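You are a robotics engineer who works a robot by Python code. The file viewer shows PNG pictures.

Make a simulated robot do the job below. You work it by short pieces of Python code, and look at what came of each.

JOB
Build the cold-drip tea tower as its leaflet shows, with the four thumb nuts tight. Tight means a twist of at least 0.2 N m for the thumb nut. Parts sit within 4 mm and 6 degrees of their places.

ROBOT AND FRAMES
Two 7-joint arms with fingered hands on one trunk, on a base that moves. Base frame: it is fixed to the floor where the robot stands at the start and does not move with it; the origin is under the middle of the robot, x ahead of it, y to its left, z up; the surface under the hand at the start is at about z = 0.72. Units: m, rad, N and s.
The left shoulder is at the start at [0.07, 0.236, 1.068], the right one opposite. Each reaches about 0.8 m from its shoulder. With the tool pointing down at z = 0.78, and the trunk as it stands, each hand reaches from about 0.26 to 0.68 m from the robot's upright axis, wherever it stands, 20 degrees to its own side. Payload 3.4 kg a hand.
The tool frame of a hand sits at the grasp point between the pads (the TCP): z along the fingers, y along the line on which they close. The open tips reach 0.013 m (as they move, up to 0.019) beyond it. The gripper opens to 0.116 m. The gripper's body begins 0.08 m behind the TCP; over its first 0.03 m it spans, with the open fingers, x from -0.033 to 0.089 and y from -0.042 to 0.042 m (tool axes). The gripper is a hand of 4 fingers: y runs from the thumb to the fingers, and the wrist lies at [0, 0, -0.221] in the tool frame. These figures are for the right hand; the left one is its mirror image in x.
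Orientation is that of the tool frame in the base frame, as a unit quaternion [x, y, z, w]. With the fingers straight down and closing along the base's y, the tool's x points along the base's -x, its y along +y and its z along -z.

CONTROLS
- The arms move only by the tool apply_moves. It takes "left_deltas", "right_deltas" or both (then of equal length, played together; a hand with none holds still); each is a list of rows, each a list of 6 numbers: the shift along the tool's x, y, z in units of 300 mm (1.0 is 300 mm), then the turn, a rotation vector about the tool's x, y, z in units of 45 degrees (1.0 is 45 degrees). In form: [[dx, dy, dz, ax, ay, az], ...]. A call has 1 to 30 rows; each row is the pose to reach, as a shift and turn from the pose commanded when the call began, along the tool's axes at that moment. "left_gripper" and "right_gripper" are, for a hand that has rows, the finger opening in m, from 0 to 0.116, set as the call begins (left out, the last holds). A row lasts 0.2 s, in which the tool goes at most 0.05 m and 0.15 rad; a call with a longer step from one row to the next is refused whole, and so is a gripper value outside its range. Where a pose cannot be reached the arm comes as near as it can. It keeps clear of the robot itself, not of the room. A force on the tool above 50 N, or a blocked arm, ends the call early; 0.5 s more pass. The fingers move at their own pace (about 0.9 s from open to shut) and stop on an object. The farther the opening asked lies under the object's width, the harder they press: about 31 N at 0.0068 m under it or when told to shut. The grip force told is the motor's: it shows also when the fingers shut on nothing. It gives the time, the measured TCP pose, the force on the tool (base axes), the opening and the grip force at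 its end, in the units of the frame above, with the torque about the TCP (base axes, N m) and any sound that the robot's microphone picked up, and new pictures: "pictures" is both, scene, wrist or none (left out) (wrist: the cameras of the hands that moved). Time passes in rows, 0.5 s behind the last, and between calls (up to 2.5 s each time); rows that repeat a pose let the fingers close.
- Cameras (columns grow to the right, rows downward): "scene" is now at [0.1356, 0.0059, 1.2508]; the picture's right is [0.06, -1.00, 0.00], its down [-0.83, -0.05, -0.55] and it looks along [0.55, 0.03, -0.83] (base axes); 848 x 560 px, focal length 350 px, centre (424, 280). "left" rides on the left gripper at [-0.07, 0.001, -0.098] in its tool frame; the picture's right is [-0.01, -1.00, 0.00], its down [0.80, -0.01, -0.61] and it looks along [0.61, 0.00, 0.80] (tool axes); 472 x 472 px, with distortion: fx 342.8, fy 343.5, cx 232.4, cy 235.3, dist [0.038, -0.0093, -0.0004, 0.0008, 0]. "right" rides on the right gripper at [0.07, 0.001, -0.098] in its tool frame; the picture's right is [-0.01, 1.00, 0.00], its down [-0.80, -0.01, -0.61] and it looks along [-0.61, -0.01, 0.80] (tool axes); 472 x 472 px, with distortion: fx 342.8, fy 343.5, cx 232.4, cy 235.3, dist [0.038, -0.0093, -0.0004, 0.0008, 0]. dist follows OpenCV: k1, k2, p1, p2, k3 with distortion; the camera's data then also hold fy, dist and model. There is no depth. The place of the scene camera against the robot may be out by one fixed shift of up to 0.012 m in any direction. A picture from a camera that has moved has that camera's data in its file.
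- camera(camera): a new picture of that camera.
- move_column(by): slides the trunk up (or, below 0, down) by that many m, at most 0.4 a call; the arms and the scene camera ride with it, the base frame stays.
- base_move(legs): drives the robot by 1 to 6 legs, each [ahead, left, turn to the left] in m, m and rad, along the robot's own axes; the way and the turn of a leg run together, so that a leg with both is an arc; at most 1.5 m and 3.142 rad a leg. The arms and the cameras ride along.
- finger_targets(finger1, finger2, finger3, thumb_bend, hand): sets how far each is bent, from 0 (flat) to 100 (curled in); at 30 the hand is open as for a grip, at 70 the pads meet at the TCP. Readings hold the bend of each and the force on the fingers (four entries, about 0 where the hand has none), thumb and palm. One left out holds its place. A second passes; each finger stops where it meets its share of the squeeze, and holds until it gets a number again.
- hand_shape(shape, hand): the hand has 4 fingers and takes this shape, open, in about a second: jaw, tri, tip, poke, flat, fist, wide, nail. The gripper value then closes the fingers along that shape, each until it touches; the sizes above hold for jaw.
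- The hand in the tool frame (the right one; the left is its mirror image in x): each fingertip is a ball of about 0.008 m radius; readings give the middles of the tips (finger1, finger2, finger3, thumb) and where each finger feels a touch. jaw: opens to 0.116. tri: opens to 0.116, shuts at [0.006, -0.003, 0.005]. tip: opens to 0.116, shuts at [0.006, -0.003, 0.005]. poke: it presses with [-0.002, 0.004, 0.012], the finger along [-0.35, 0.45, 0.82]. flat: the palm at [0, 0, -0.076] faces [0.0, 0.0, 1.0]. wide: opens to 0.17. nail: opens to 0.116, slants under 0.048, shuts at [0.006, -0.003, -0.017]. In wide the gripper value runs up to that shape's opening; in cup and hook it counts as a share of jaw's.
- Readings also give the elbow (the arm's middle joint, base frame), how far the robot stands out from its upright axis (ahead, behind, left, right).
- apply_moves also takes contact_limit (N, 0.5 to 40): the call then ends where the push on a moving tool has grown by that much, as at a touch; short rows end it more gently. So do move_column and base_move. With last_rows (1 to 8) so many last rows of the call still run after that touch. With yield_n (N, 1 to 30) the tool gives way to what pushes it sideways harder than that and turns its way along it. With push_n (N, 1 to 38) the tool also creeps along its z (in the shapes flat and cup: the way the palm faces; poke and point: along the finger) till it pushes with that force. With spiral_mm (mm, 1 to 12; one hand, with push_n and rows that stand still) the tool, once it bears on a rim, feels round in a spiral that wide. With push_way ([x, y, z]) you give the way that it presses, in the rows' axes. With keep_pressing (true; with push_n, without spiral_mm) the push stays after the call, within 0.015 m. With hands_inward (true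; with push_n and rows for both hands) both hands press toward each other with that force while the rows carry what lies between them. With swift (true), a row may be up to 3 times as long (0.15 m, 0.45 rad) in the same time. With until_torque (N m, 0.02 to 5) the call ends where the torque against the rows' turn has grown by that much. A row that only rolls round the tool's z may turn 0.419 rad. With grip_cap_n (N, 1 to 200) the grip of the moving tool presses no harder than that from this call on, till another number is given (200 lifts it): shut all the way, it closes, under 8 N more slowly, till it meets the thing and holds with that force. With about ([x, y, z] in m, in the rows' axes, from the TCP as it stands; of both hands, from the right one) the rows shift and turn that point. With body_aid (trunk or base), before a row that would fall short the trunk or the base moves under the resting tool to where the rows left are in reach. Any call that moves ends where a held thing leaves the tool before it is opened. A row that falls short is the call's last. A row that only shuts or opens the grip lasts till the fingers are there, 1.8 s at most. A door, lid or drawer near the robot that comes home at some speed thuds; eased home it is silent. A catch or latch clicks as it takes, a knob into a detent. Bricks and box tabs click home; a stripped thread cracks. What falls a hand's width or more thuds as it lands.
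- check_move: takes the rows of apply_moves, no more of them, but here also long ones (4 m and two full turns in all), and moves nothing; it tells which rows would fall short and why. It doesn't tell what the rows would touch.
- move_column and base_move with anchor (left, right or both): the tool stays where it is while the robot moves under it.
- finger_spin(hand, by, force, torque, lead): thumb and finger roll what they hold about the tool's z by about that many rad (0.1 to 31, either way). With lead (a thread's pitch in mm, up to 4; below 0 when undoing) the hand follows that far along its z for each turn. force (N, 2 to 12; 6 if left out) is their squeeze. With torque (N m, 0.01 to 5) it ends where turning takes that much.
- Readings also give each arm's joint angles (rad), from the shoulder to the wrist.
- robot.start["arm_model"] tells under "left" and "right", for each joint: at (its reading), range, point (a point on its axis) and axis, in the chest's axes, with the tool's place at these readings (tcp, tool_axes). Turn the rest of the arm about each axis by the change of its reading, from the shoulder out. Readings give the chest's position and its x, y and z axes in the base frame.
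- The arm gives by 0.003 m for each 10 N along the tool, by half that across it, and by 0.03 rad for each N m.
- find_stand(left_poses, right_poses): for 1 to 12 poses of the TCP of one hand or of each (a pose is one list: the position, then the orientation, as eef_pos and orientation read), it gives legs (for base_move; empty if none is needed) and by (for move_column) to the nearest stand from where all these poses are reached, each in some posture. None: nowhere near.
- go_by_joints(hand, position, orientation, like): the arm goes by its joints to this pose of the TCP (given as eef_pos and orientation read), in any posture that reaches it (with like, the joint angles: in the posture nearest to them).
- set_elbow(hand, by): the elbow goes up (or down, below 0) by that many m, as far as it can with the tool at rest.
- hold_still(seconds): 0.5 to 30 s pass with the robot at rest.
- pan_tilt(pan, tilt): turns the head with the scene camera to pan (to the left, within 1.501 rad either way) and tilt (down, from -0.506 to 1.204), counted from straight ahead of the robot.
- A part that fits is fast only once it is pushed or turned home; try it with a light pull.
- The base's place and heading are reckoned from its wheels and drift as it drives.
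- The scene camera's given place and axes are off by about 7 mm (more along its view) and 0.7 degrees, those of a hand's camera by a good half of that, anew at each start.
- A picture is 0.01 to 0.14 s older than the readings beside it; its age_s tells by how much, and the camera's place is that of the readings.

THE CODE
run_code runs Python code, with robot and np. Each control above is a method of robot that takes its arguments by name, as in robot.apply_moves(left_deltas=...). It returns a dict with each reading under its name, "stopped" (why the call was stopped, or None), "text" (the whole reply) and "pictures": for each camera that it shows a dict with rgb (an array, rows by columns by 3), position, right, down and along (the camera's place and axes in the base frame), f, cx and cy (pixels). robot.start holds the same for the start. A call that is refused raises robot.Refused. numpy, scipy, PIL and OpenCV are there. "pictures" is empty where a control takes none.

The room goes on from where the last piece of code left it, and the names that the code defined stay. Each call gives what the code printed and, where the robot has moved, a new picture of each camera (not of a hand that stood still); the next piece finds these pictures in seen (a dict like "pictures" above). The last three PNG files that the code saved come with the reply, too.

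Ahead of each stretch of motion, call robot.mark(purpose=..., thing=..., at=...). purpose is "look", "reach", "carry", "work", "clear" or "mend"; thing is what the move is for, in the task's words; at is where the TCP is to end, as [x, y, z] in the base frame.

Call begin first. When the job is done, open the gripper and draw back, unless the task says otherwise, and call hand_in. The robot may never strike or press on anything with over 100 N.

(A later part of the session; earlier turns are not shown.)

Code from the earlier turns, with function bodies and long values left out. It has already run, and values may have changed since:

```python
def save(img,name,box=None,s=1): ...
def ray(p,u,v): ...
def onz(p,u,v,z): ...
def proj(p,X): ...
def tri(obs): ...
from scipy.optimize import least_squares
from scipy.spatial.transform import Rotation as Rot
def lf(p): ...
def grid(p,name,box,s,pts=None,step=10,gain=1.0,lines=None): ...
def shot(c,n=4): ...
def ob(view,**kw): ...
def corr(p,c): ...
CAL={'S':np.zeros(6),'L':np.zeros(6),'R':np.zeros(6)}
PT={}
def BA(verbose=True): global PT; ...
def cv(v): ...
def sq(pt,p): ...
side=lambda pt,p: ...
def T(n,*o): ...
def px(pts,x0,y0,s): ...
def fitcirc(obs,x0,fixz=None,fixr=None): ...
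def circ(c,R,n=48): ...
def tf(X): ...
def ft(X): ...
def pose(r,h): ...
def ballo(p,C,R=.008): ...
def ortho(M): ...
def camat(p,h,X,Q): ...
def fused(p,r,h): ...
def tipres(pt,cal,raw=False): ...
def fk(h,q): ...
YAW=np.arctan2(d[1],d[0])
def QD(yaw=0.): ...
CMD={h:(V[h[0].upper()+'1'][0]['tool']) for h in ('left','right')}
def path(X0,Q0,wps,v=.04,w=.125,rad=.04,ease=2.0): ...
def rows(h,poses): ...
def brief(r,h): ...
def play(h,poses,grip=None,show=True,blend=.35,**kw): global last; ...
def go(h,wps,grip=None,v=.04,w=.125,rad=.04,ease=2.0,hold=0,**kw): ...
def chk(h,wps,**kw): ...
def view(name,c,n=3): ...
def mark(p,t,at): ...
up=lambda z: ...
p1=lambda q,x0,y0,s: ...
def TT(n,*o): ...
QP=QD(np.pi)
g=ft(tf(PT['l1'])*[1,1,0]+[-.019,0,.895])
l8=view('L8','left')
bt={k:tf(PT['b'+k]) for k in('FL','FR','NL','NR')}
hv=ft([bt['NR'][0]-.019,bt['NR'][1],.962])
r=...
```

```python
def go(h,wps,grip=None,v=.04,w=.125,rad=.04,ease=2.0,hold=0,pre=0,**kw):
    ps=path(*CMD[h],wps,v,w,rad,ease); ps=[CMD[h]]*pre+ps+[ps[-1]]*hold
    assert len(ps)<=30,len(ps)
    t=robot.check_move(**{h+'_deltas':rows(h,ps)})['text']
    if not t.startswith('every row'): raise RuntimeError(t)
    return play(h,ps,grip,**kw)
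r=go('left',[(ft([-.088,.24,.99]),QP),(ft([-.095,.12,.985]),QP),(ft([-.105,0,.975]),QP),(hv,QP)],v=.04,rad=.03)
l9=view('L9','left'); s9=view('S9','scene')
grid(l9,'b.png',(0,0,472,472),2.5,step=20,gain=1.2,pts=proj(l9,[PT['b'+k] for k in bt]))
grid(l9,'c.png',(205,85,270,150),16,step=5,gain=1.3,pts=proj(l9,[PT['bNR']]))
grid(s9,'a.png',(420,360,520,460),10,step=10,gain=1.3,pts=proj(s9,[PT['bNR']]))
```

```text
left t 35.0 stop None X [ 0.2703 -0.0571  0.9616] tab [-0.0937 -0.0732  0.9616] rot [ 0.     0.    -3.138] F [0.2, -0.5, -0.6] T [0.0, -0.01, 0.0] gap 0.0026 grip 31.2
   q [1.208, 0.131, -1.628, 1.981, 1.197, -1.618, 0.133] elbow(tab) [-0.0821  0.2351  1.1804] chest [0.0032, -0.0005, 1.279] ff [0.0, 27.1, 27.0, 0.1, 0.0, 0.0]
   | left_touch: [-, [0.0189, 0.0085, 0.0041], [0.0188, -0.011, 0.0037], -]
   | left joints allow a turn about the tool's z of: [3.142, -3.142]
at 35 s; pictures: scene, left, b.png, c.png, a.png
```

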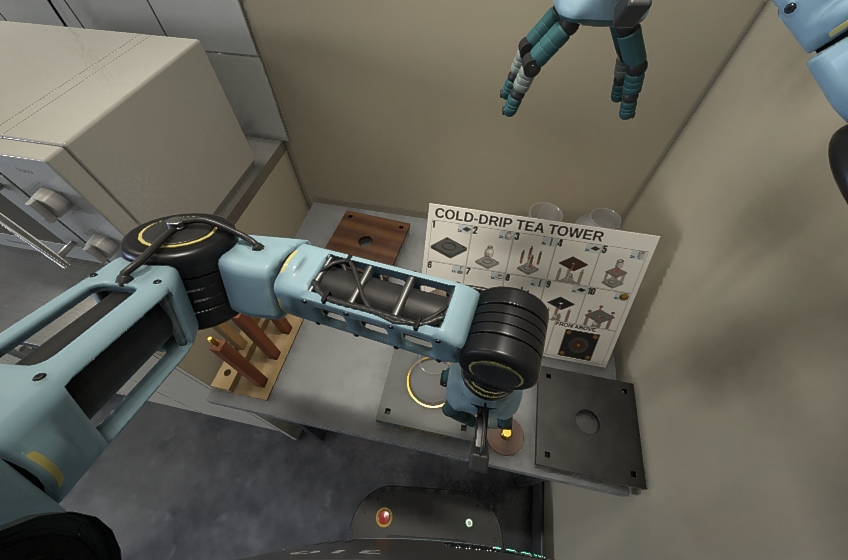

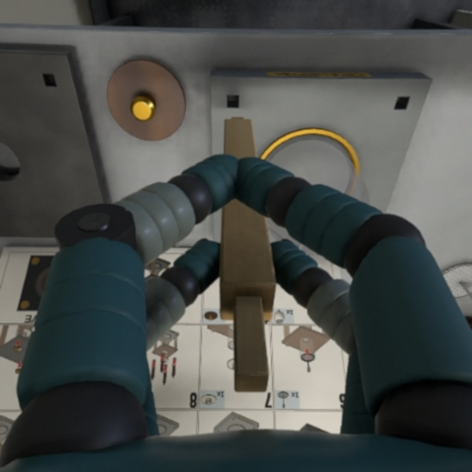

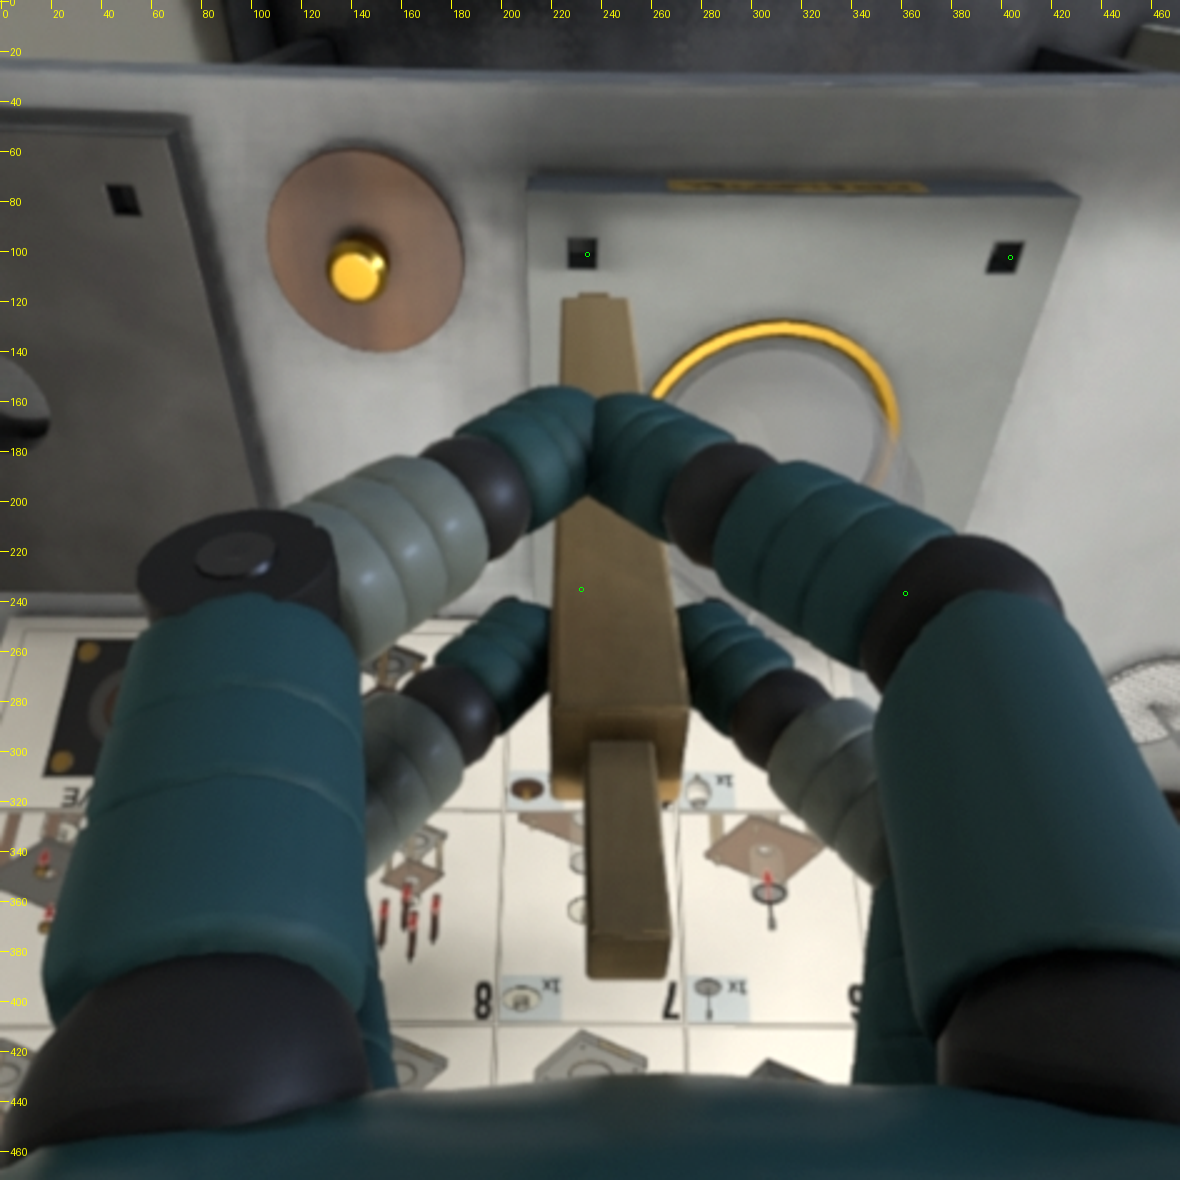

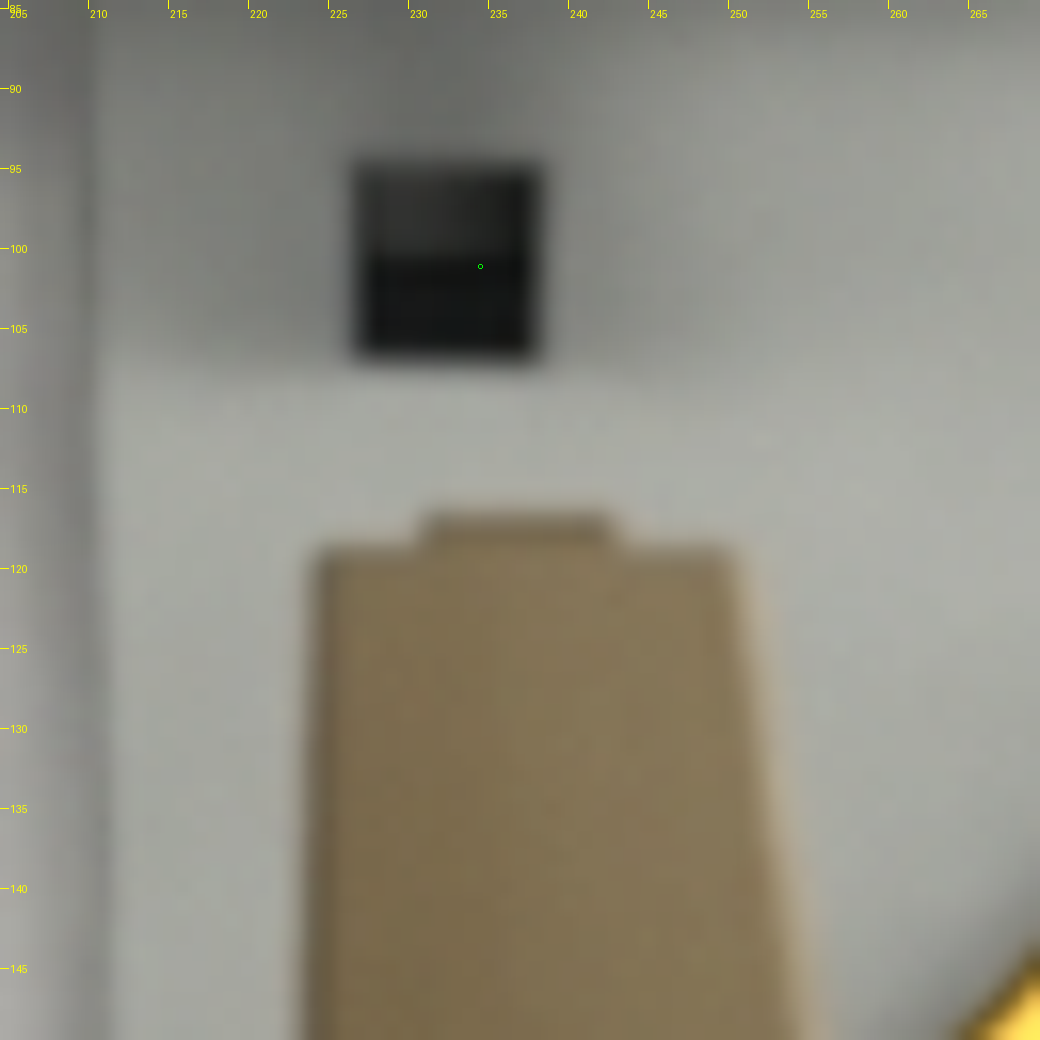

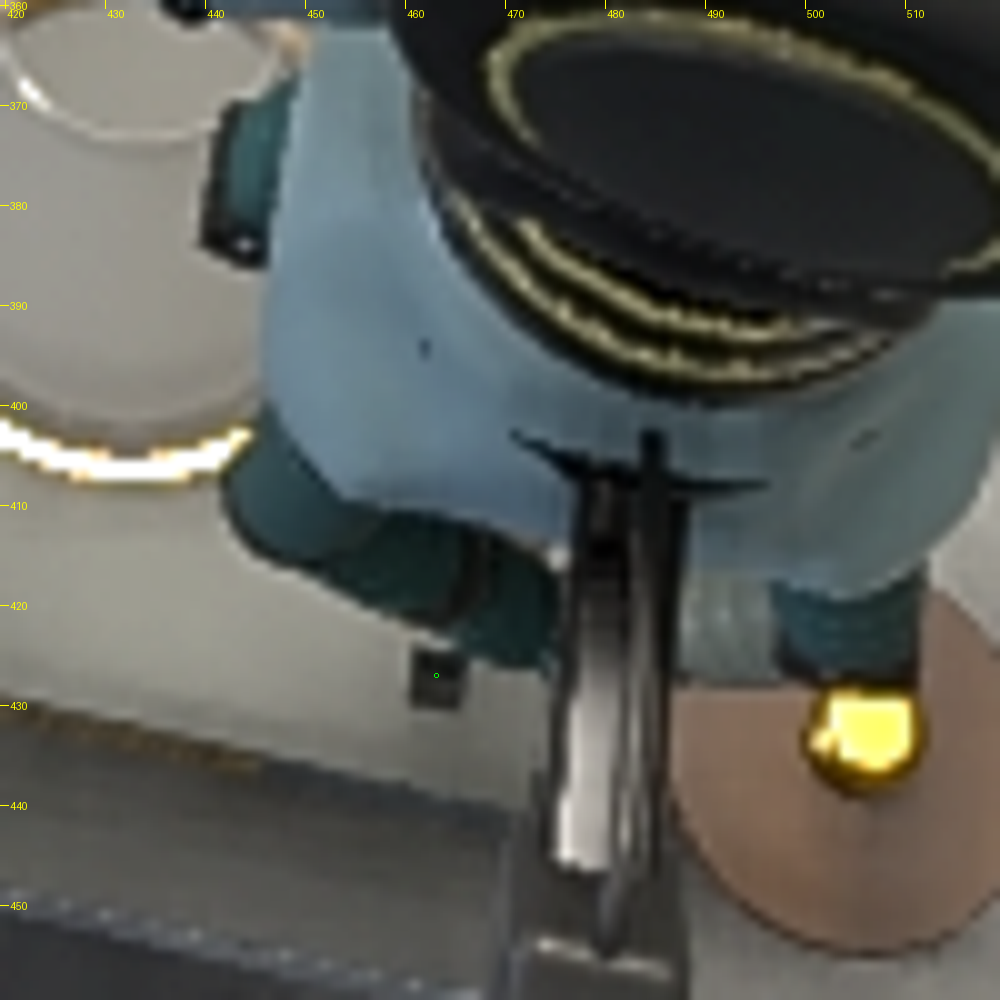

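```python
from scipy.ndimage import map_coordinates, gaussian_filter1d
def edge(p,A,B,win=3.,n=None,sign=0):
    # sub-pixel offset of an edge near segment A-B; returns points on it
    img=p['rgb'].astype(float); A=np.array(A,float);B=np.array(B,float); d=B-A; Ln=np.linalg.norm(d); d/=Ln; nr=np.array([-d[1],d[0]])
    s=np.linspace(0,Ln,max(3,int(Ln*2))); o=np.arange(-win-1,win+1.01,.1)
    G=A+s[:,None,None]*d+o[None,:,None]*nr
    pr=np.stack([map_coordinates(img[...,c],[G[...,1],G[...,0]],order=3,mode='nearest').mean(0) for c in range(3)],1)
    g=gaussian_filter1d(pr,4,axis=0,order=1)
    m=np.linalg.norm(g,axis=1) if sign==0 else np.maximum(sign*g.sum(1),0)
    m2=m.copy(); m2[np.abs(o)>win]=0; i=int(np.argmax(m2)); lo=hi=i
    while lo>0 and m[lo-1]>.5*m[i]: lo-=1
    while hi<len(o)-1 and m[hi+1]>.5*m[i]: hi+=1
    w=m[lo:hi+1]-.5*m[i]; off=(o[lo:hi+1]*w).sum()/w.sum()
    return (A+B)/2+off*nr, m[i]*10
def sqfit(p,C,yaw=None,w=.0107,win=3.5,z=None,show=True):
    # find a horizontal square (hole) near C; returns centre and widths
    C=np.array(C,float); yaw=YAW if yaw is None else yaw; Rz=Rot.from_euler('z',yaw)
    for it in range(3):
        ds=[]
        for ax,sg in((0,1),(0,-1),(1,1),(1,-1)):
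            a=np.zeros(3);b=np.zeros(3);a[ax]=b[ax]=sg*w/2;a[1-ax]=-w*.27;b[1-ax]=w*.27
            uv=proj(p,C+Rz.apply([a,b])); e,_=edge(p,uv[0],uv[1],win if it==0 else 1.5)
            ds.append(Rz.inv().apply(onz(p,*e,C[2])-C)[ax])
        C=C+Rz.apply([(ds[0]+ds[1])/2,(ds[2]+ds[3])/2,0])
    if show: print('sq',tf(C),'w',round(ds[0]-ds[1],5),round(ds[2]-ds[3],5))
    return C
def toolcam(p,h): 
    q=corr(camat(p,h,np.zeros(3),Rot.identity()),CAL[h[0].upper()]); return q
def postfit(p,h,ztop,Lb,x0=.019,W=.0197,ten=None,show=True,init=None):
    # pose of a held post in the tool frame from its near face's edges
    q=toolcam(p,h); sg=1 if h=='left' else -1; zb=ztop+Lb
    def pt(x,sy,z,sx=-1): return np.array([x[0]+x[2]*z+sg*sx*W/2,x[1]+x[3]*z+sy*W/2,z])
    x=np.array([sg*x0,0,0,0.]) if init is None else np.array(init)
    segs=[(-1,zb-.035,-1,zb-.004),(1,zb-.035,1,zb-.004),(-1,ztop+.002,-1,ztop+.006),(1,ztop+.002,1,ztop+.006),(-1,.022,-1,.035),(1,.022,1,.035),(-.9,zb,-.6,zb),(.6,zb,.9,zb),(-.7,ztop,.7,ztop)]
    for it in range(3):
        E=[edge(q,*proj(q,[pt(x,a,b),pt(x,c,d)]),win=(5 if it==0 else 2)) for a,b,c,d in segs]
        def res(x):
            o=[]
            for (a,b,c,d),(e,m) in zip(segs,E):
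                A,B=proj(q,[pt(x,a,b),pt(x,c,d)]); t=(B-A)/np.linalg.norm(B-A); o.append(t[0]*(e-A)[1]-t[1]*(e-A)[0])
            return np.array(o)
        s=least_squares(res,x,x_scale=[1e-3,1e-3,1e-2,1e-2],loss='soft_l1',f_scale=.5); x=s.x
    if show: print('post',x,'res',s.fun.round(2),'str',np.round([m for _,m in E]))
    return x,[e for e,_ in E]
pf,E=postfit(l9,'left',-.0173,.160)
Hn=sqfit(l9,PT['bNR']); Hl=sqfit(l9,PT['bNL'])
X,Q=l9['tool']; tip=X+Q.apply([pf[0]+pf[2]*.163,pf[1]+pf[3]*.163,.163]); print('tip',tf(tip),'axis',Rot.from_euler('z',-YAW).apply(Q.apply([pf[2],pf[3],1])))
q=toolcam(l9,'left')
e1=edge(l9,(233,116.5),(240,116.5))[0]; print(e1,[onz(q,*e1,z) for z in(.16,.163,.166)], onz(q,236.75,116.5,.163))
grid(l9,'b.png',(200,80,290,400),4.5,step=10,gain=1.3,pts=E)
print(tf(X),(Q*QP.inv()).as_rotvec(),tf(CMD['left'][0]),(CMD['left'][1]*QP.inv()).as_rotvec())
```

```text
post [ 0.022  -0.0018 -0.022   0.0092] res [-1.1   0.43  0.17 -0.4   0.8  -0.15  0.1  -0.05 -0.11] str [32. 49. 43. 46.  4. 35. 35. 44.  7.]
sq [-0.0758 -0.0758  0.7489] w 0.01059 0.01031
sq [-0.0754  0.0735  0.7489] w 0.01053 0.01036
tip [-0.0751 -0.0729  0.7993] axis [-0.0232 -0.0093 -1.    ]
[236.5    116.5793] [array([ 0.0133, -0.0002,  0.16  ]), array([ 0.0143, -0.0002,  0.163 ]), array([ 0.0153, -0.0003,  0.166 ])] [ 0.0143 -0.0004  0.163 ]
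[-0.0932 -0.0732  0.9624] [0.0001 0.0012 0.003 ] [-0.0944 -0.0737  0.9619] [0.     0.     0.0011]
at 35 s; pictures: b.png
```

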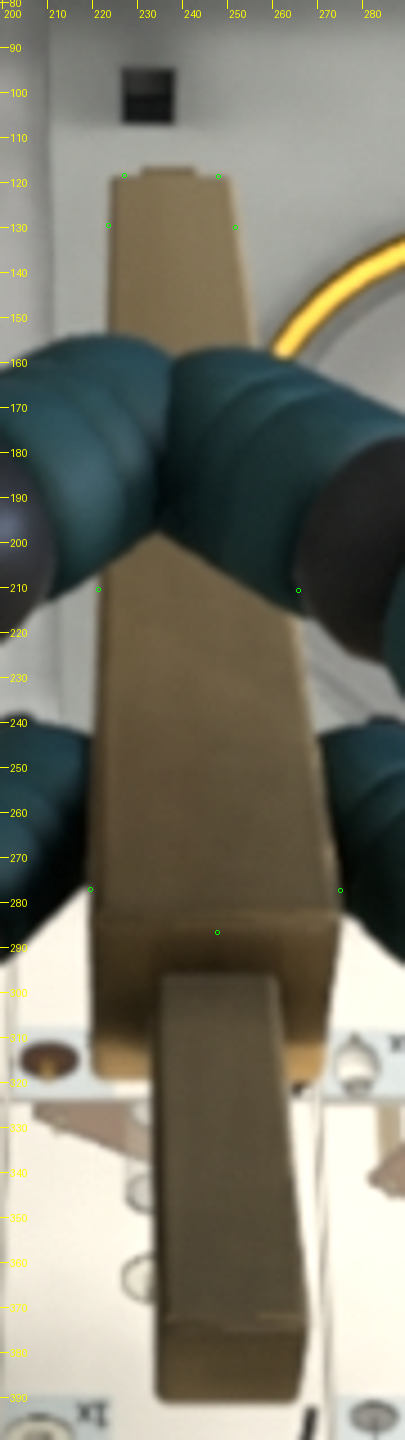

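```python
def track(p,segs,X0,Q0,sig,wins=(5,2,1.5),show=True,sp=.25):
    # segs: (A,B[,sign]) in the object's frame; pose refined with priors sig (xyz in the object's axes, rotvec)
    X0=np.array(X0,float); x=np.zeros(6); sig=np.array(sig,float)
    A=np.array([s[0] for s in segs],float);B=np.array([s[1] for s in segs],float)
    def pr(x):
        Q=Q0*Rot.from_rotvec(x[3:]); X=X0+Q0.apply(x[:3]); return proj(p,X+Q.apply(A)),proj(p,X+Q.apply(B)),proj(p,X+Q.apply((A+B)/2))
    for w in wins:
        a,b,_=pr(x); E=[edge(p,a[i],b[i],w,sign=(segs[i][2] if len(segs[i])>2 else 0)) for i in range(len(segs))]; e=np.array([z[0] for z in E])
        def res(x):
            a,b,m=pr(x); t=(b-a)/np.linalg.norm(b-a,axis=1)[:,None]; d=e-m
            return np.concatenate([(t[:,0]*d[:,1]-t[:,1]*d[:,0])/sp,x/sig])
        s=least_squares(res,x,x_scale=sig,loss='soft_l1',f_scale=1.5); x=s.x
    if show: print('track dx',x,'\n res',(s.fun[:-6]*sp).round(1),'\n str',np.round([z[1] for z in E]))
    return X0+Q0.apply(x[:3]),Q0*Rot.from_rotvec(x[3:]),e
def lowsegs(W=.0197,t=.0052):
    h=W/2; S=[]
    for s in(-1,1):
        S+=[((-h,s*h,.11),(-h,s*h,.135)),((-h,s*h,.135),(-h,s*h,.156)),((-h,s*h,.001),(-h,s*h,.005)),((-h,s*h,.04),(-h,s*h,.052)),((-h,s*.65*h,.16),(-h,s*.85*h,.16)),((h,s*.75*h,0),(h,s*.9*h,0)),((-t,s*t,-.028),(-t,s*t,-.018))]
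    S+=[((t,-.003,-.030),(t,.003,-.030)),((-.005,-.003,.180),(-.005,.003,.180))]
    return S
q=toolcam(l9,'left')
Xp,Qp,e=track(q,lowsegs(),[.019,-.0015,-.0173],Rot.from_rotvec([-.009,0,0]),[.003,.003,.001,.02,.02,.02],wins=(3,2,1.5))
print(Xp,Qp.as_rotvec(),'tip',Xp+Qp.apply([0,0,.18]))
def eo(p,C,ax,off,rng,win=3,sign=0):
    # offset of a straight edge (normal ax in the table frame) from C
    Rz=Rot.from_euler('z',YAW); a=np.zeros(3);b=np.zeros(3);a[ax]=b[ax]=off;a[1-ax],b[1-ax]=rng
    uv=proj(p,C+Rz.apply([a,b])); e,m=edge(p,uv[0],uv[1],win,sign=sign); return Rz.inv().apply(onz(p,*e,C[2])-C)[ax].round(5),round(m)
print([eo(l9,Hn,0,-.02,r_) for r_ in((-.015,0),(0,.02),(.12,.14),(.14,.16))],[eo(l9,Hn,1,-.02,r_) for r_ in((-.015,0),(0,.02),(.02,.04))],[eo(l9,Hl,1,.02,r_) for r_ in((-.015,0),(0,.02),(.02,.04))])
grid(l9,'b.png',(200,60,290,400),4.5,step=10,gain=1.3,pts=e)
```

```text
track dx [ 0.0021  0.0003  0.0002 -0.     -0.0112  0.0745] 
 res [-1.  -0.8  0.3  0.9 -1.5  1.5 -1.2  0.3  0.3 -0.3 -0.1 -0.1  0.1  0.4  0.1 -0.2] 
 str [ 28.  32.  38.   5.  36.  27. 104.  51.  48.  44.  29.  44.  48.  91.  81.  44.]
[ 0.0211 -0.0012 -0.0171] [-0.009  -0.0109  0.0746] tip [0.0191 0.0004 0.1628]
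[(np.float64(-0.02016), 12), (np.float64(-0.01982), 18), (np.float64(-0.01955), 28), (np.float64(-0.01966), 23)] [(np.float64(-0.01907), 14), (np.float64(-0.01934), 22), (np.float64(-0.01914), 22)] [(np.float64(0.01962), 27), (np.float64(0.0197), 21), (np.float64(0.01961), 20)]
at 35 s; pictures: b.png
```

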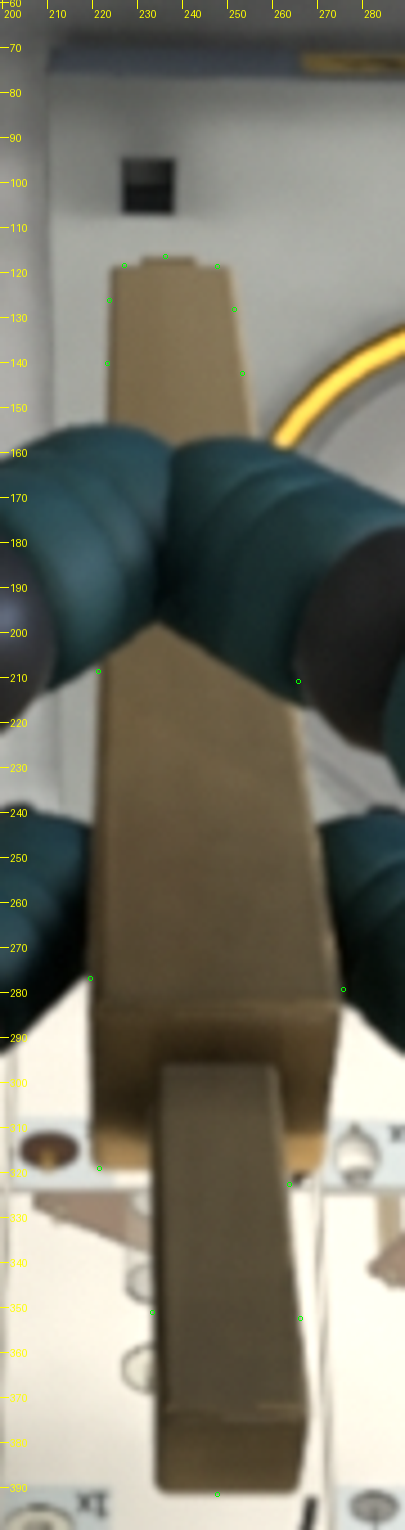

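```python
def posttip(p,h,zt,Lb,Lt,ub=(224,250.5),vb=118.7,ut=(219.3,275.3),vt=278,vfar=319,show=True):
    q=toolcam(p,h)
    eL=edge(p,(ub[0],vb+2),(ub[0]-.2,vb+12),4)[0]; eR=edge(p,(ub[1]+.3,vb+2),(ub[1]+1.3,vb+12),4)[0]
    v1=edge(p,(eL[0]+1.5,vb),(eL[0]+5,vb),4)[0]; v2=edge(p,(eR[0]-6,vb),(eR[0]-2.5,vb),4)[0]; v=(v1[1]+v2[1])/2
    B=onz(q,(eL[0]+eR[0])/2,v,zt+Lb)
    o,d=ray(q,(eL[0]+eR[0])/2,eL[1]); B[1]=(o+d*(B[0]-o[0])/d[0])[1]
    if show: print('bottom edges',eL,eR,v1,v2,'near edge',B)
    return B
B=posttip(l9,'left',-.0173,.16,.02)
Tn=onz(q,247.3,281.5,-.0173); Tf=onz(q,245.5,319,-.0173); print(Tn,Tf)
top=(Tn+Tf)/2; bot=B+[.00985,0,0]; ax=(bot-top)/np.linalg.norm(bot-top); tipT=bot+ax*.02; print(top,bot,ax,tipT)
def aim(p,h,tipT,ax,target,yaw=0.,k=1.):
    # commanded pose that puts the held tip on target with its axis vertical, as a change from the pose in view p
    X,Q=p['tool']; a=Q.apply(ax); cr=np.cross(a,[0,0,-1.]); dR=Rot.from_rotvec(cr*k+[0,0,yaw])
    Qn=dR*Q; Xn=np.array(target)-Qn.apply(tipT); Xc,Qc=CMD[h]
    print('aim: shift(tab)',Rot.from_euler('z',-YAW).apply(np.array(target)-(X+Q.apply(tipT))),'rot',dR.as_rotvec())
    return Xc+(Xn-X),dR*Qc
yawerr=np.arctan2(*(Hl-Hn)[[1,0]])-np.pi/2-np.arctan2(*l9['tool'][1].apply([1,0,0])[[1,0]]); print('yaw err',yawerr)
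A_=aim(l9,'left',tipT,ax,Hn+up(.005),yaw=yawerr,k=.8)
r=go('left',[A_],v=.02,ease=1.5,hold=1)
l10=view('L10','left')
def basecheck(p,H,refs):
    d=[[],[]]
    for ax_,off,rng in refs: d[ax_].append(eo(p,H,ax_,off,rng)[0]-off)
    print('base offsets',np.round(d[0],5),np.round(d[1],5)); return H+Rot.from_euler('z',YAW).apply([np.mean(d[0]),np.mean(d[1]),0])
refs=[(0,-.02016,(-.015,0)),(0,-.01982,(0,.02)),(1,-.01907,(-.015,0)),(1,-.01934,(0,.02)),(1,-.01914,(.02,.04))]
H2=basecheck(l10,Hn,refs); H3=sqfit(l10,Hl); X,Q=l10['tool']
print('hole',tf(H2),'via NL',tf(H3-Hl+Hn),'tip',tf(X+Q.apply(tipT)))
grid(l10,'c.png',(195,75,275,155),13,step=5,gain=1.3)
```

```text
bottom edges [223.7526 125.6971] [251.2298 125.707 ] [227.0026 118.6033] [246.9798 118.6469] near edge [ 0.0089 -0.0003  0.1427]
[ 0.01   -0.0015 -0.0173] [ 0.0299 -0.0016 -0.0173]
[ 0.02   -0.0016 -0.0173] [ 0.0188 -0.0003  0.1427] [-0.0073  0.0076  0.9999] [ 0.0186 -0.0002  0.1627]
yaw err -0.0054477868543439945
aim: shift(tab) [-0.001  -0.0029 -0.0457] rot [ 0.005  -0.0077 -0.0054]
left t 36.2 stop None X [ 0.2687 -0.0629  0.916 ] tab [-0.0944 -0.0792  0.916 ] rot [-0.007 -0.006  3.135] F [0.3, -0.1, -0.1] T [0.01, 0.03, -0.02] gap 0.0026 grip 31.3
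   q [1.157, 0.105, -1.73, 1.902, 1.11, -1.529, 0.115] elbow(tab) [-0.0857  0.2232  1.1657] chest [0.0051, 0.0002, 1.2814] ff [0.1, 27.0, 27.0, 0.1, 0.1, 0.0]
   | left_touch: [-, [0.0191, 0.0092, 0.0045], [0.0191, -0.0109, 0.0039], -]
   | left joints allow a turn about the tool's z of: [3.142, -3.316]
base offsets [0.0001 0.0001] [-0.0015 -0.0003 -0.0005]
sq [-0.0754  0.0726  0.7489] w 0.01032 0.01032
hole [-0.0757 -0.0766  0.7489] via NL [-0.0757 -0.0768  0.7489] tip [-0.0758 -0.0784  0.7532]
at 36 s; pictures: scene, left, c.png
```

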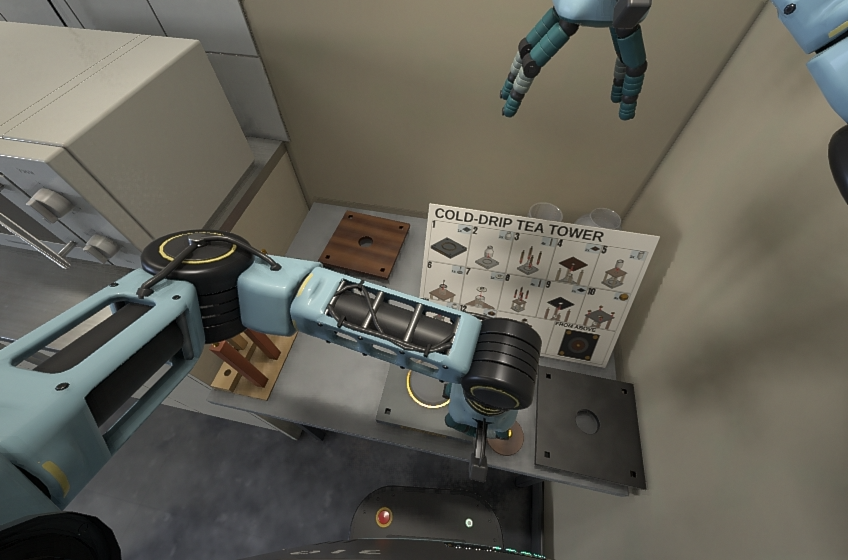

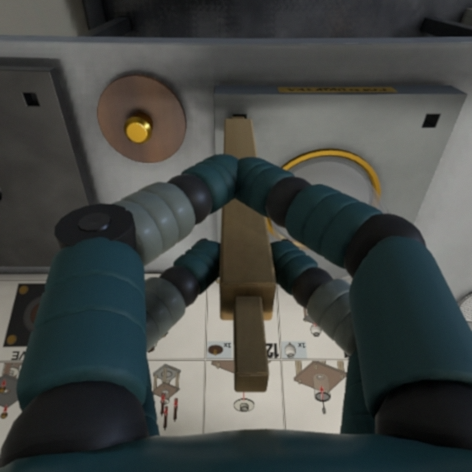

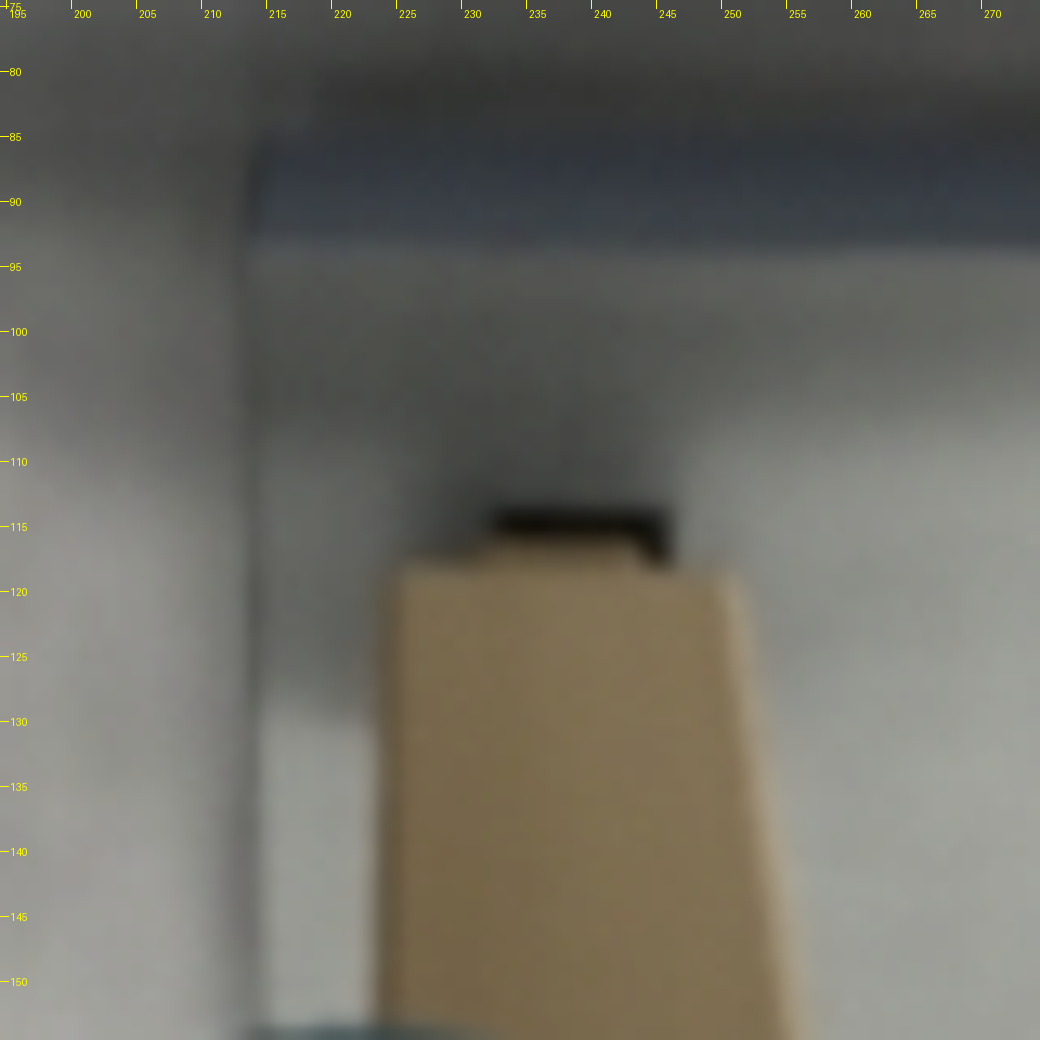

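```python
RZ=Rot.from_euler('z',YAW)
def nudge(h,d,rot=(0,0,0),about=None,**kw):
    X,Q=CMD[h]; dR=Rot.from_rotvec(RZ.apply(rot)); Xn=X+RZ.apply(d)
    if about is not None: Xn=Xn+Q.apply(about)-(dR*Q).apply(about)
    kw.setdefault('v',.01); kw.setdefault('ease',0); kw.setdefault('blend',0)
    return go(h,[(Xn,dR*Q)],**kw)
r=nudge('left',[-.0002,.0017,-.002],hold=1)
l11=view('L11','left')
H3=sqfit(l11,Hl); X,Q=l11['tool']
print('via NL',tf(H3-Hl+Hn),'tip',tf(X+Q.apply(tipT)))
grid(l11,'c.png',(215,100,260,135),22,step=5,gain=1.5)
```

```text
left t 37.1 stop None X [ 0.2687 -0.0615  0.9147] tab [-0.0946 -0.0778  0.9147] rot [-0.003 -0.003  3.135] F [-0.9, 0.2, 0.0] T [-0.03, 0.03, -0.03] gap 0.0026 grip 31.4
   q [1.154, 0.112, -1.733, 1.902, 1.105, -1.524, 0.112] elbow(tab) [-0.0887  0.2289  1.1642] chest [0.0051, 0.0001, 1.2814] ff [0.0, 26.9, 27.0, 0.0, 0.0, 0.1]
   | left_touch: [-, [0.0191, 0.0089, 0.0041], [0.0187, -0.0114, 0.0046], -]
   | left joints allow a turn about the tool's z of: [3.142, -3.316]
sq [-0.0747  0.0733  0.7489] w 0.01062 0.01035
via NL [-0.0751 -0.0761  0.7489] tip [-0.0751 -0.0767  0.7516]
at 37 s; pictures: scene, c.png
```

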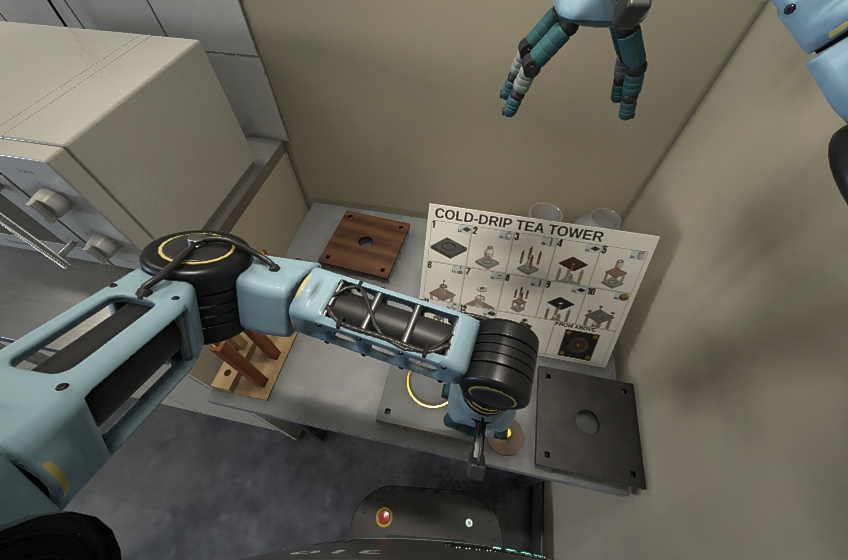

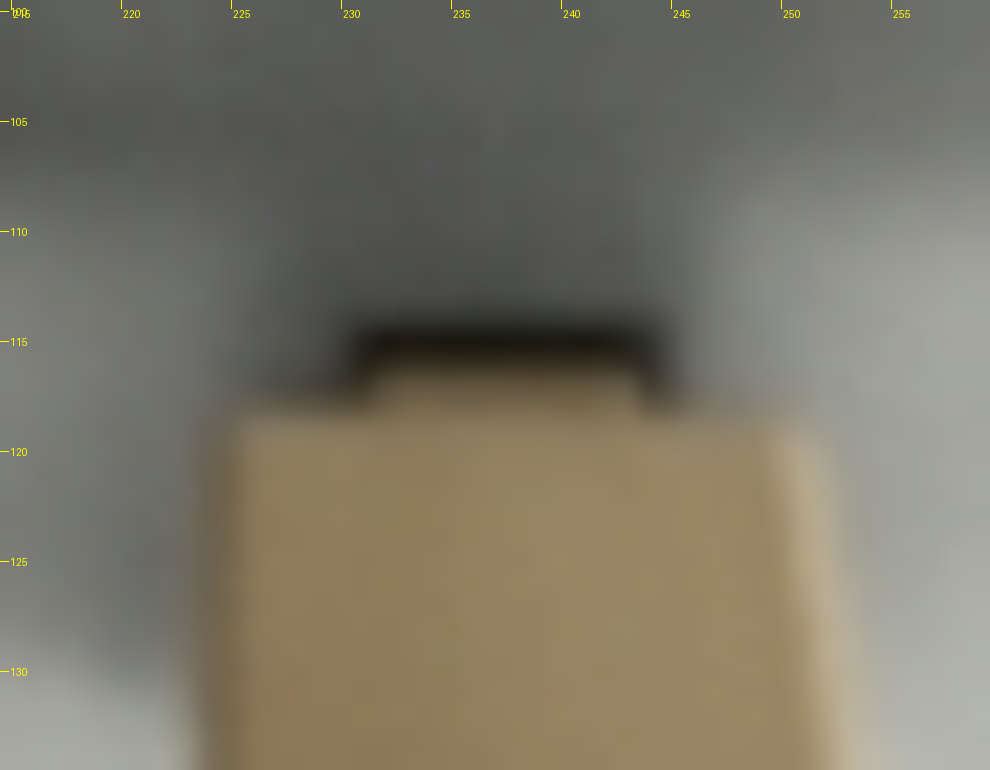

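```python
X,Q=CMD['left']
mark('work','lower post',X+up(-.023))
r=go('left',[(X+RZ.apply([-.0001,.0002,-.003]),Q),(X+RZ.apply([-.0001,.0002,-.027]),Q)],v=.003,ease=0,rad=.0005,contact_limit=5)
l12=view('L12','left')
grid(l12,'c.png',(195,85,275,155),13,step=5,gain=1.5)
```

```text
left t 39.7 stop stopped in row 10 (left hand): the force on the tool changed by as much as was asked; the commanded pose now lies on the row's line, as far along as the tool got X [ 0.2672 -0.0587  0.8951] tab [-0.0965 -0.0753  0.8951] rot [-0.006 -0.003  3.135] F [0.0, -0.8, 1.7] T [0.01, -0.02, -0.02] gap 0.0027 grip 30.9
   q [1.126, 0.115, -1.768, 1.88, 1.065, -1.489, 0.105] elbow(tab) [-0.0943  0.2256  1.155 ] chest [0.0051, 0.0001, 1.2813] ff [0.0, 29.1, 28.8, 0.1, 0.1, 0.0]
   | left_touch: [-, [0.0193, 0.0092, 0.0032], [0.0187, -0.0116, 0.0036], -]
   | left joints allow a turn about the tool's z of: [3.142, -3.665]
   | stopped in row 10 (left hand): the force on the tool changed by as much as was asked; the commanded pose now lies on the row's line, as far along as the tool got
at 40 s; pictures: scene, left, c.png
```

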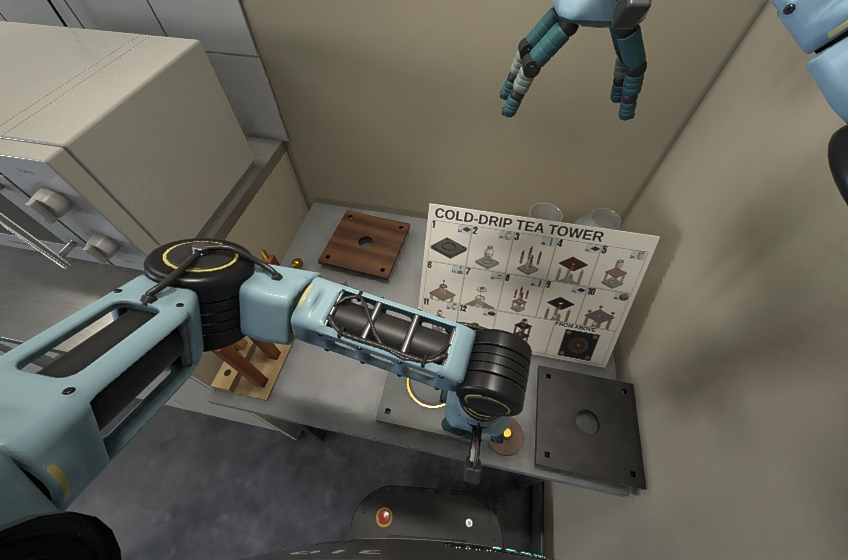

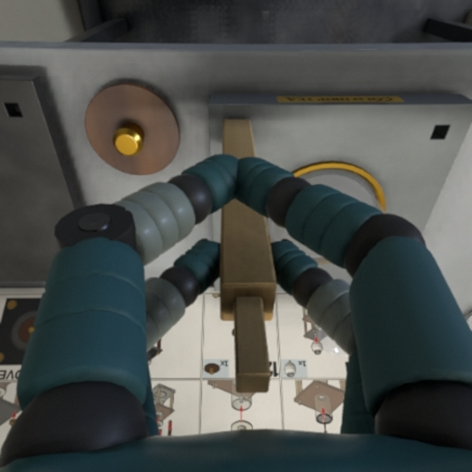

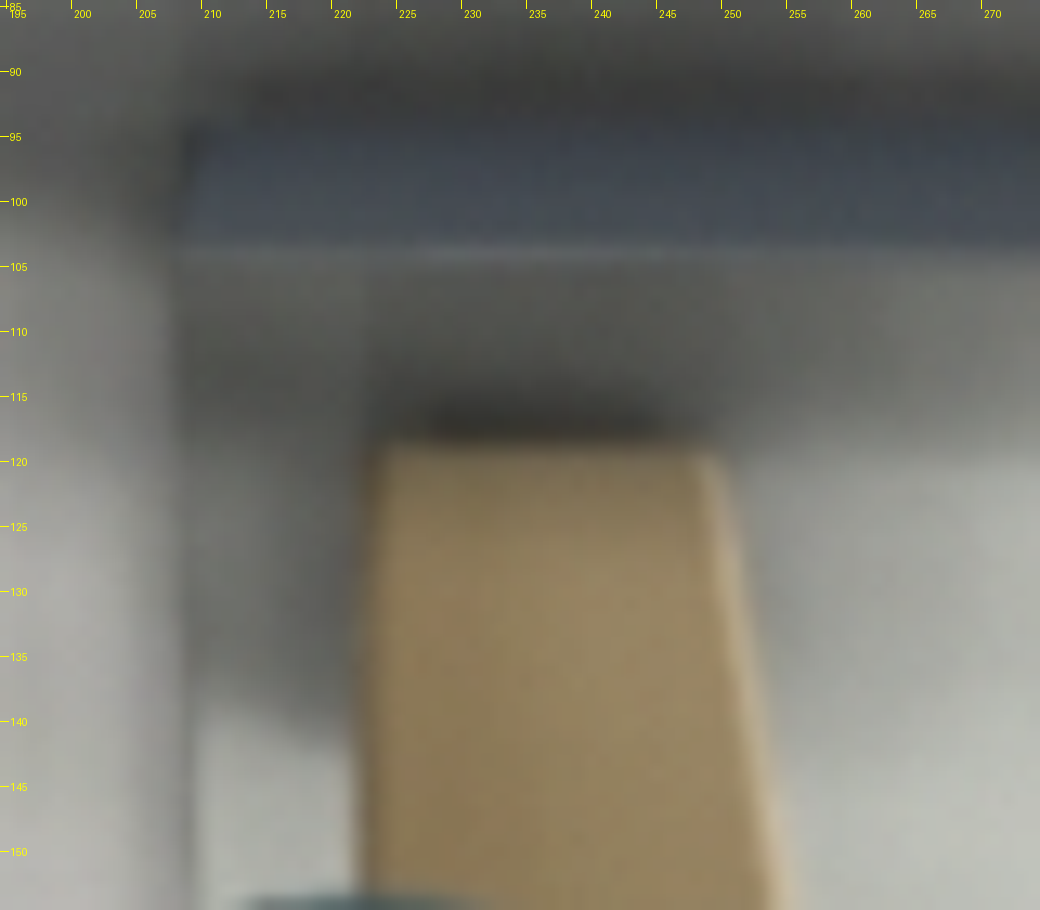

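```python
X,Q=CMD['left']
r=play('left',[(X,Q)]*4,push_n=12)
l13=view('L13','left')
grid(l13,'c.png',(195,85,275,155),13,step=5,gain=1.5)
```

```text
left t 40.6 stop None X [ 0.267  -0.0583  0.8931] tab [-0.0968 -0.0749  0.8931] rot [-0.016  0.001  3.137] F [0.7, -0.6, 11.3] T [-0.06, -0.2, -0.04] gap 0.003 grip 31.1
   q [1.124, 0.115, -1.772, 1.878, 1.058, -1.485, 0.106] elbow(tab) [-0.0911  0.2251  1.1583] chest [0.0026, -0.0005, 1.2802] ff [0.0, 31.0, 30.0, 0.1, 0.1, 0.1]
   | left_touch: [-, [0.0185, 0.0089, 0.0042], [0.0196, -0.011, 0.0045], -]
   | left joints allow a turn about the tool's z of: [3.142, -3.665]
at 41 s; pictures: scene, c.png
```

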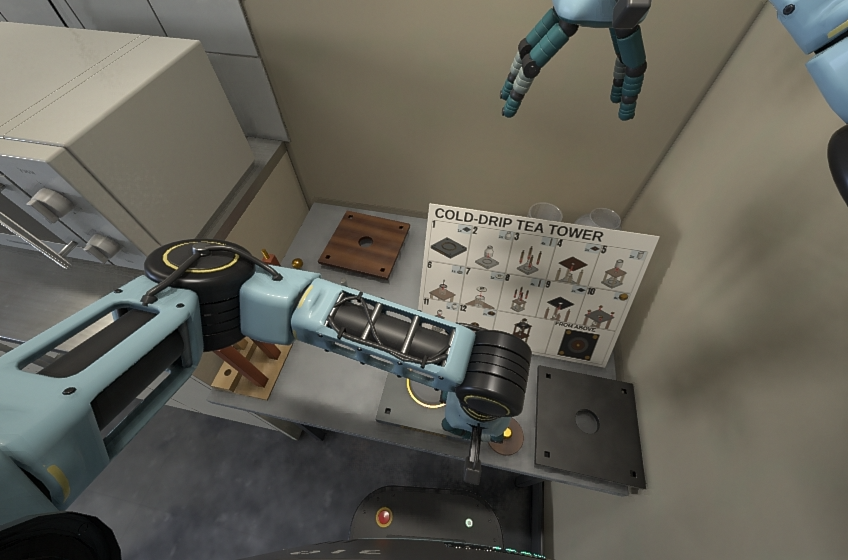

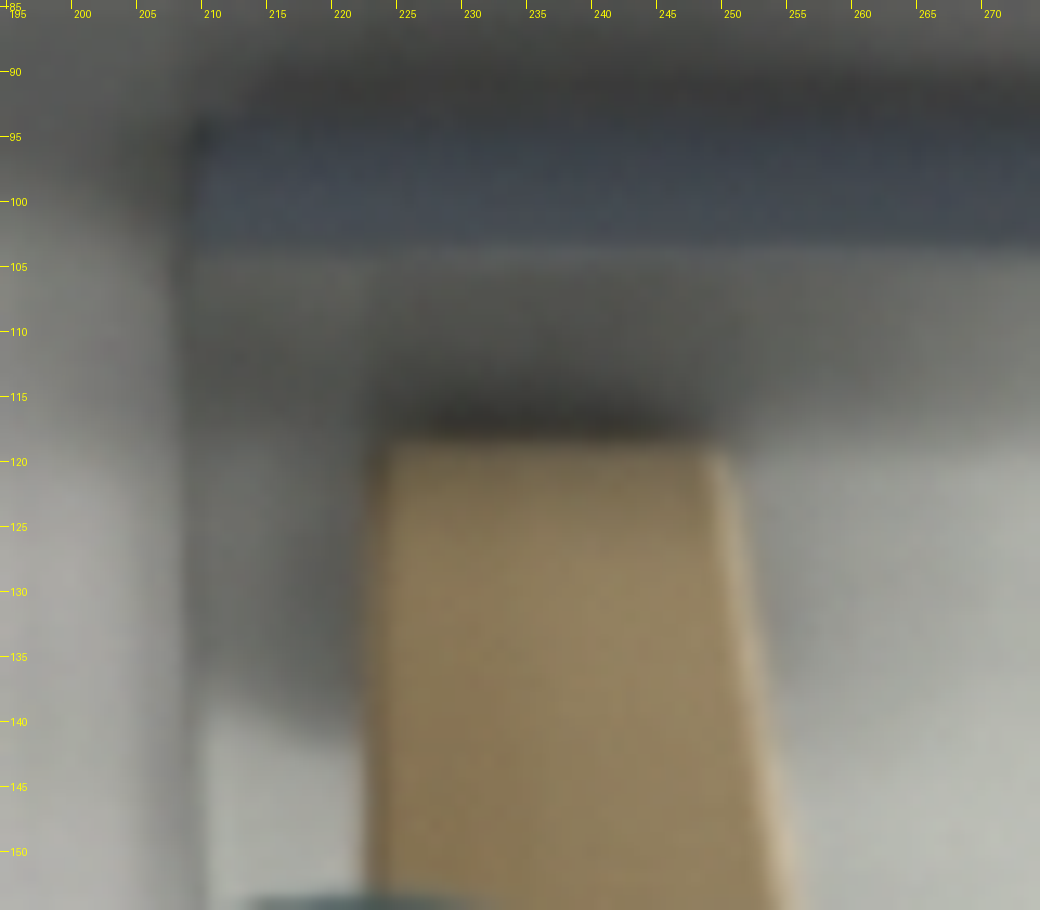

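```python
X,Q=CMD['left']
mark('clear','lower post',X+up(.07))
r=go('left',[(X+up(.07),Q)],grip=.036,pre=2,v=.03,ease=1,blend=1)
l14=view('L14','left')
g=ft(tf(PT['l2'])*[1,1,0]+[-.019,0,.895])
mark('reach','lower post',g)
r=go('left',[(ft([-.08,-.03,1.0]),QP),(ft([-.05,.2,1.0]),QP),(g+up(.10),QP),(g+up(.04),QP),(g,QP)],v=.042,rad=.03,hold=1)
l15=view('L15','left'); s15=view('S15','scene')
grid(l14,'a.png',(150,40,330,260),5,step=10,gain=1.4)
grid(l15,'b.png',(180,60,300,400),4,step=10,gain=1.3)
grid(s15,'c.png',(360,320,540,500),7,step=10,gain=1.3)
```

```text
left t 43.8 stop None X [ 0.2671 -0.058   0.9612] tab [-0.0967 -0.0746  0.9612] rot [0.003 0.003 3.135] F [0.7, 0.5, 0.4] T [0.01, 0.01, 0.03] gap 0.0356 grip 0.2
   q [1.208, 0.122, -1.634, 1.986, 1.194, -1.618, 0.14] elbow(tab) [-0.0852  0.2308  1.1812] chest [0.0024, -0.0019, 1.2783] ff [0.0, 0.0, 0.0, 0.0, 0.1, 0.0]
   | left joints allow a turn about the tool's z of: [3.142, -3.142]
left t 48.4 stop None X [0.4107 0.4256 0.8977] tab [-0.0267  0.425   0.8977] rot [-0.013 -0.002  3.141] F [-0.3, 0.4, 0.5] T [0.03, -0.03, 0.02] gap 0.0356 grip 0.0
   q [1.115, 1.391, -1.559, 1.735, 1.403, -1.147, -1.342] elbow(tab) [-0.3049  0.4582  1.2449] chest [0.0031, 0.0019, 1.2813] ff [0.0, 0.0, 0.0, 0.1, 0.0, 0.0]
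   | left joints allow a turn about the tool's z of: [1.571, -4.363]
at 48 s; pictures: scene, left, a.png, b.png, c.png
```

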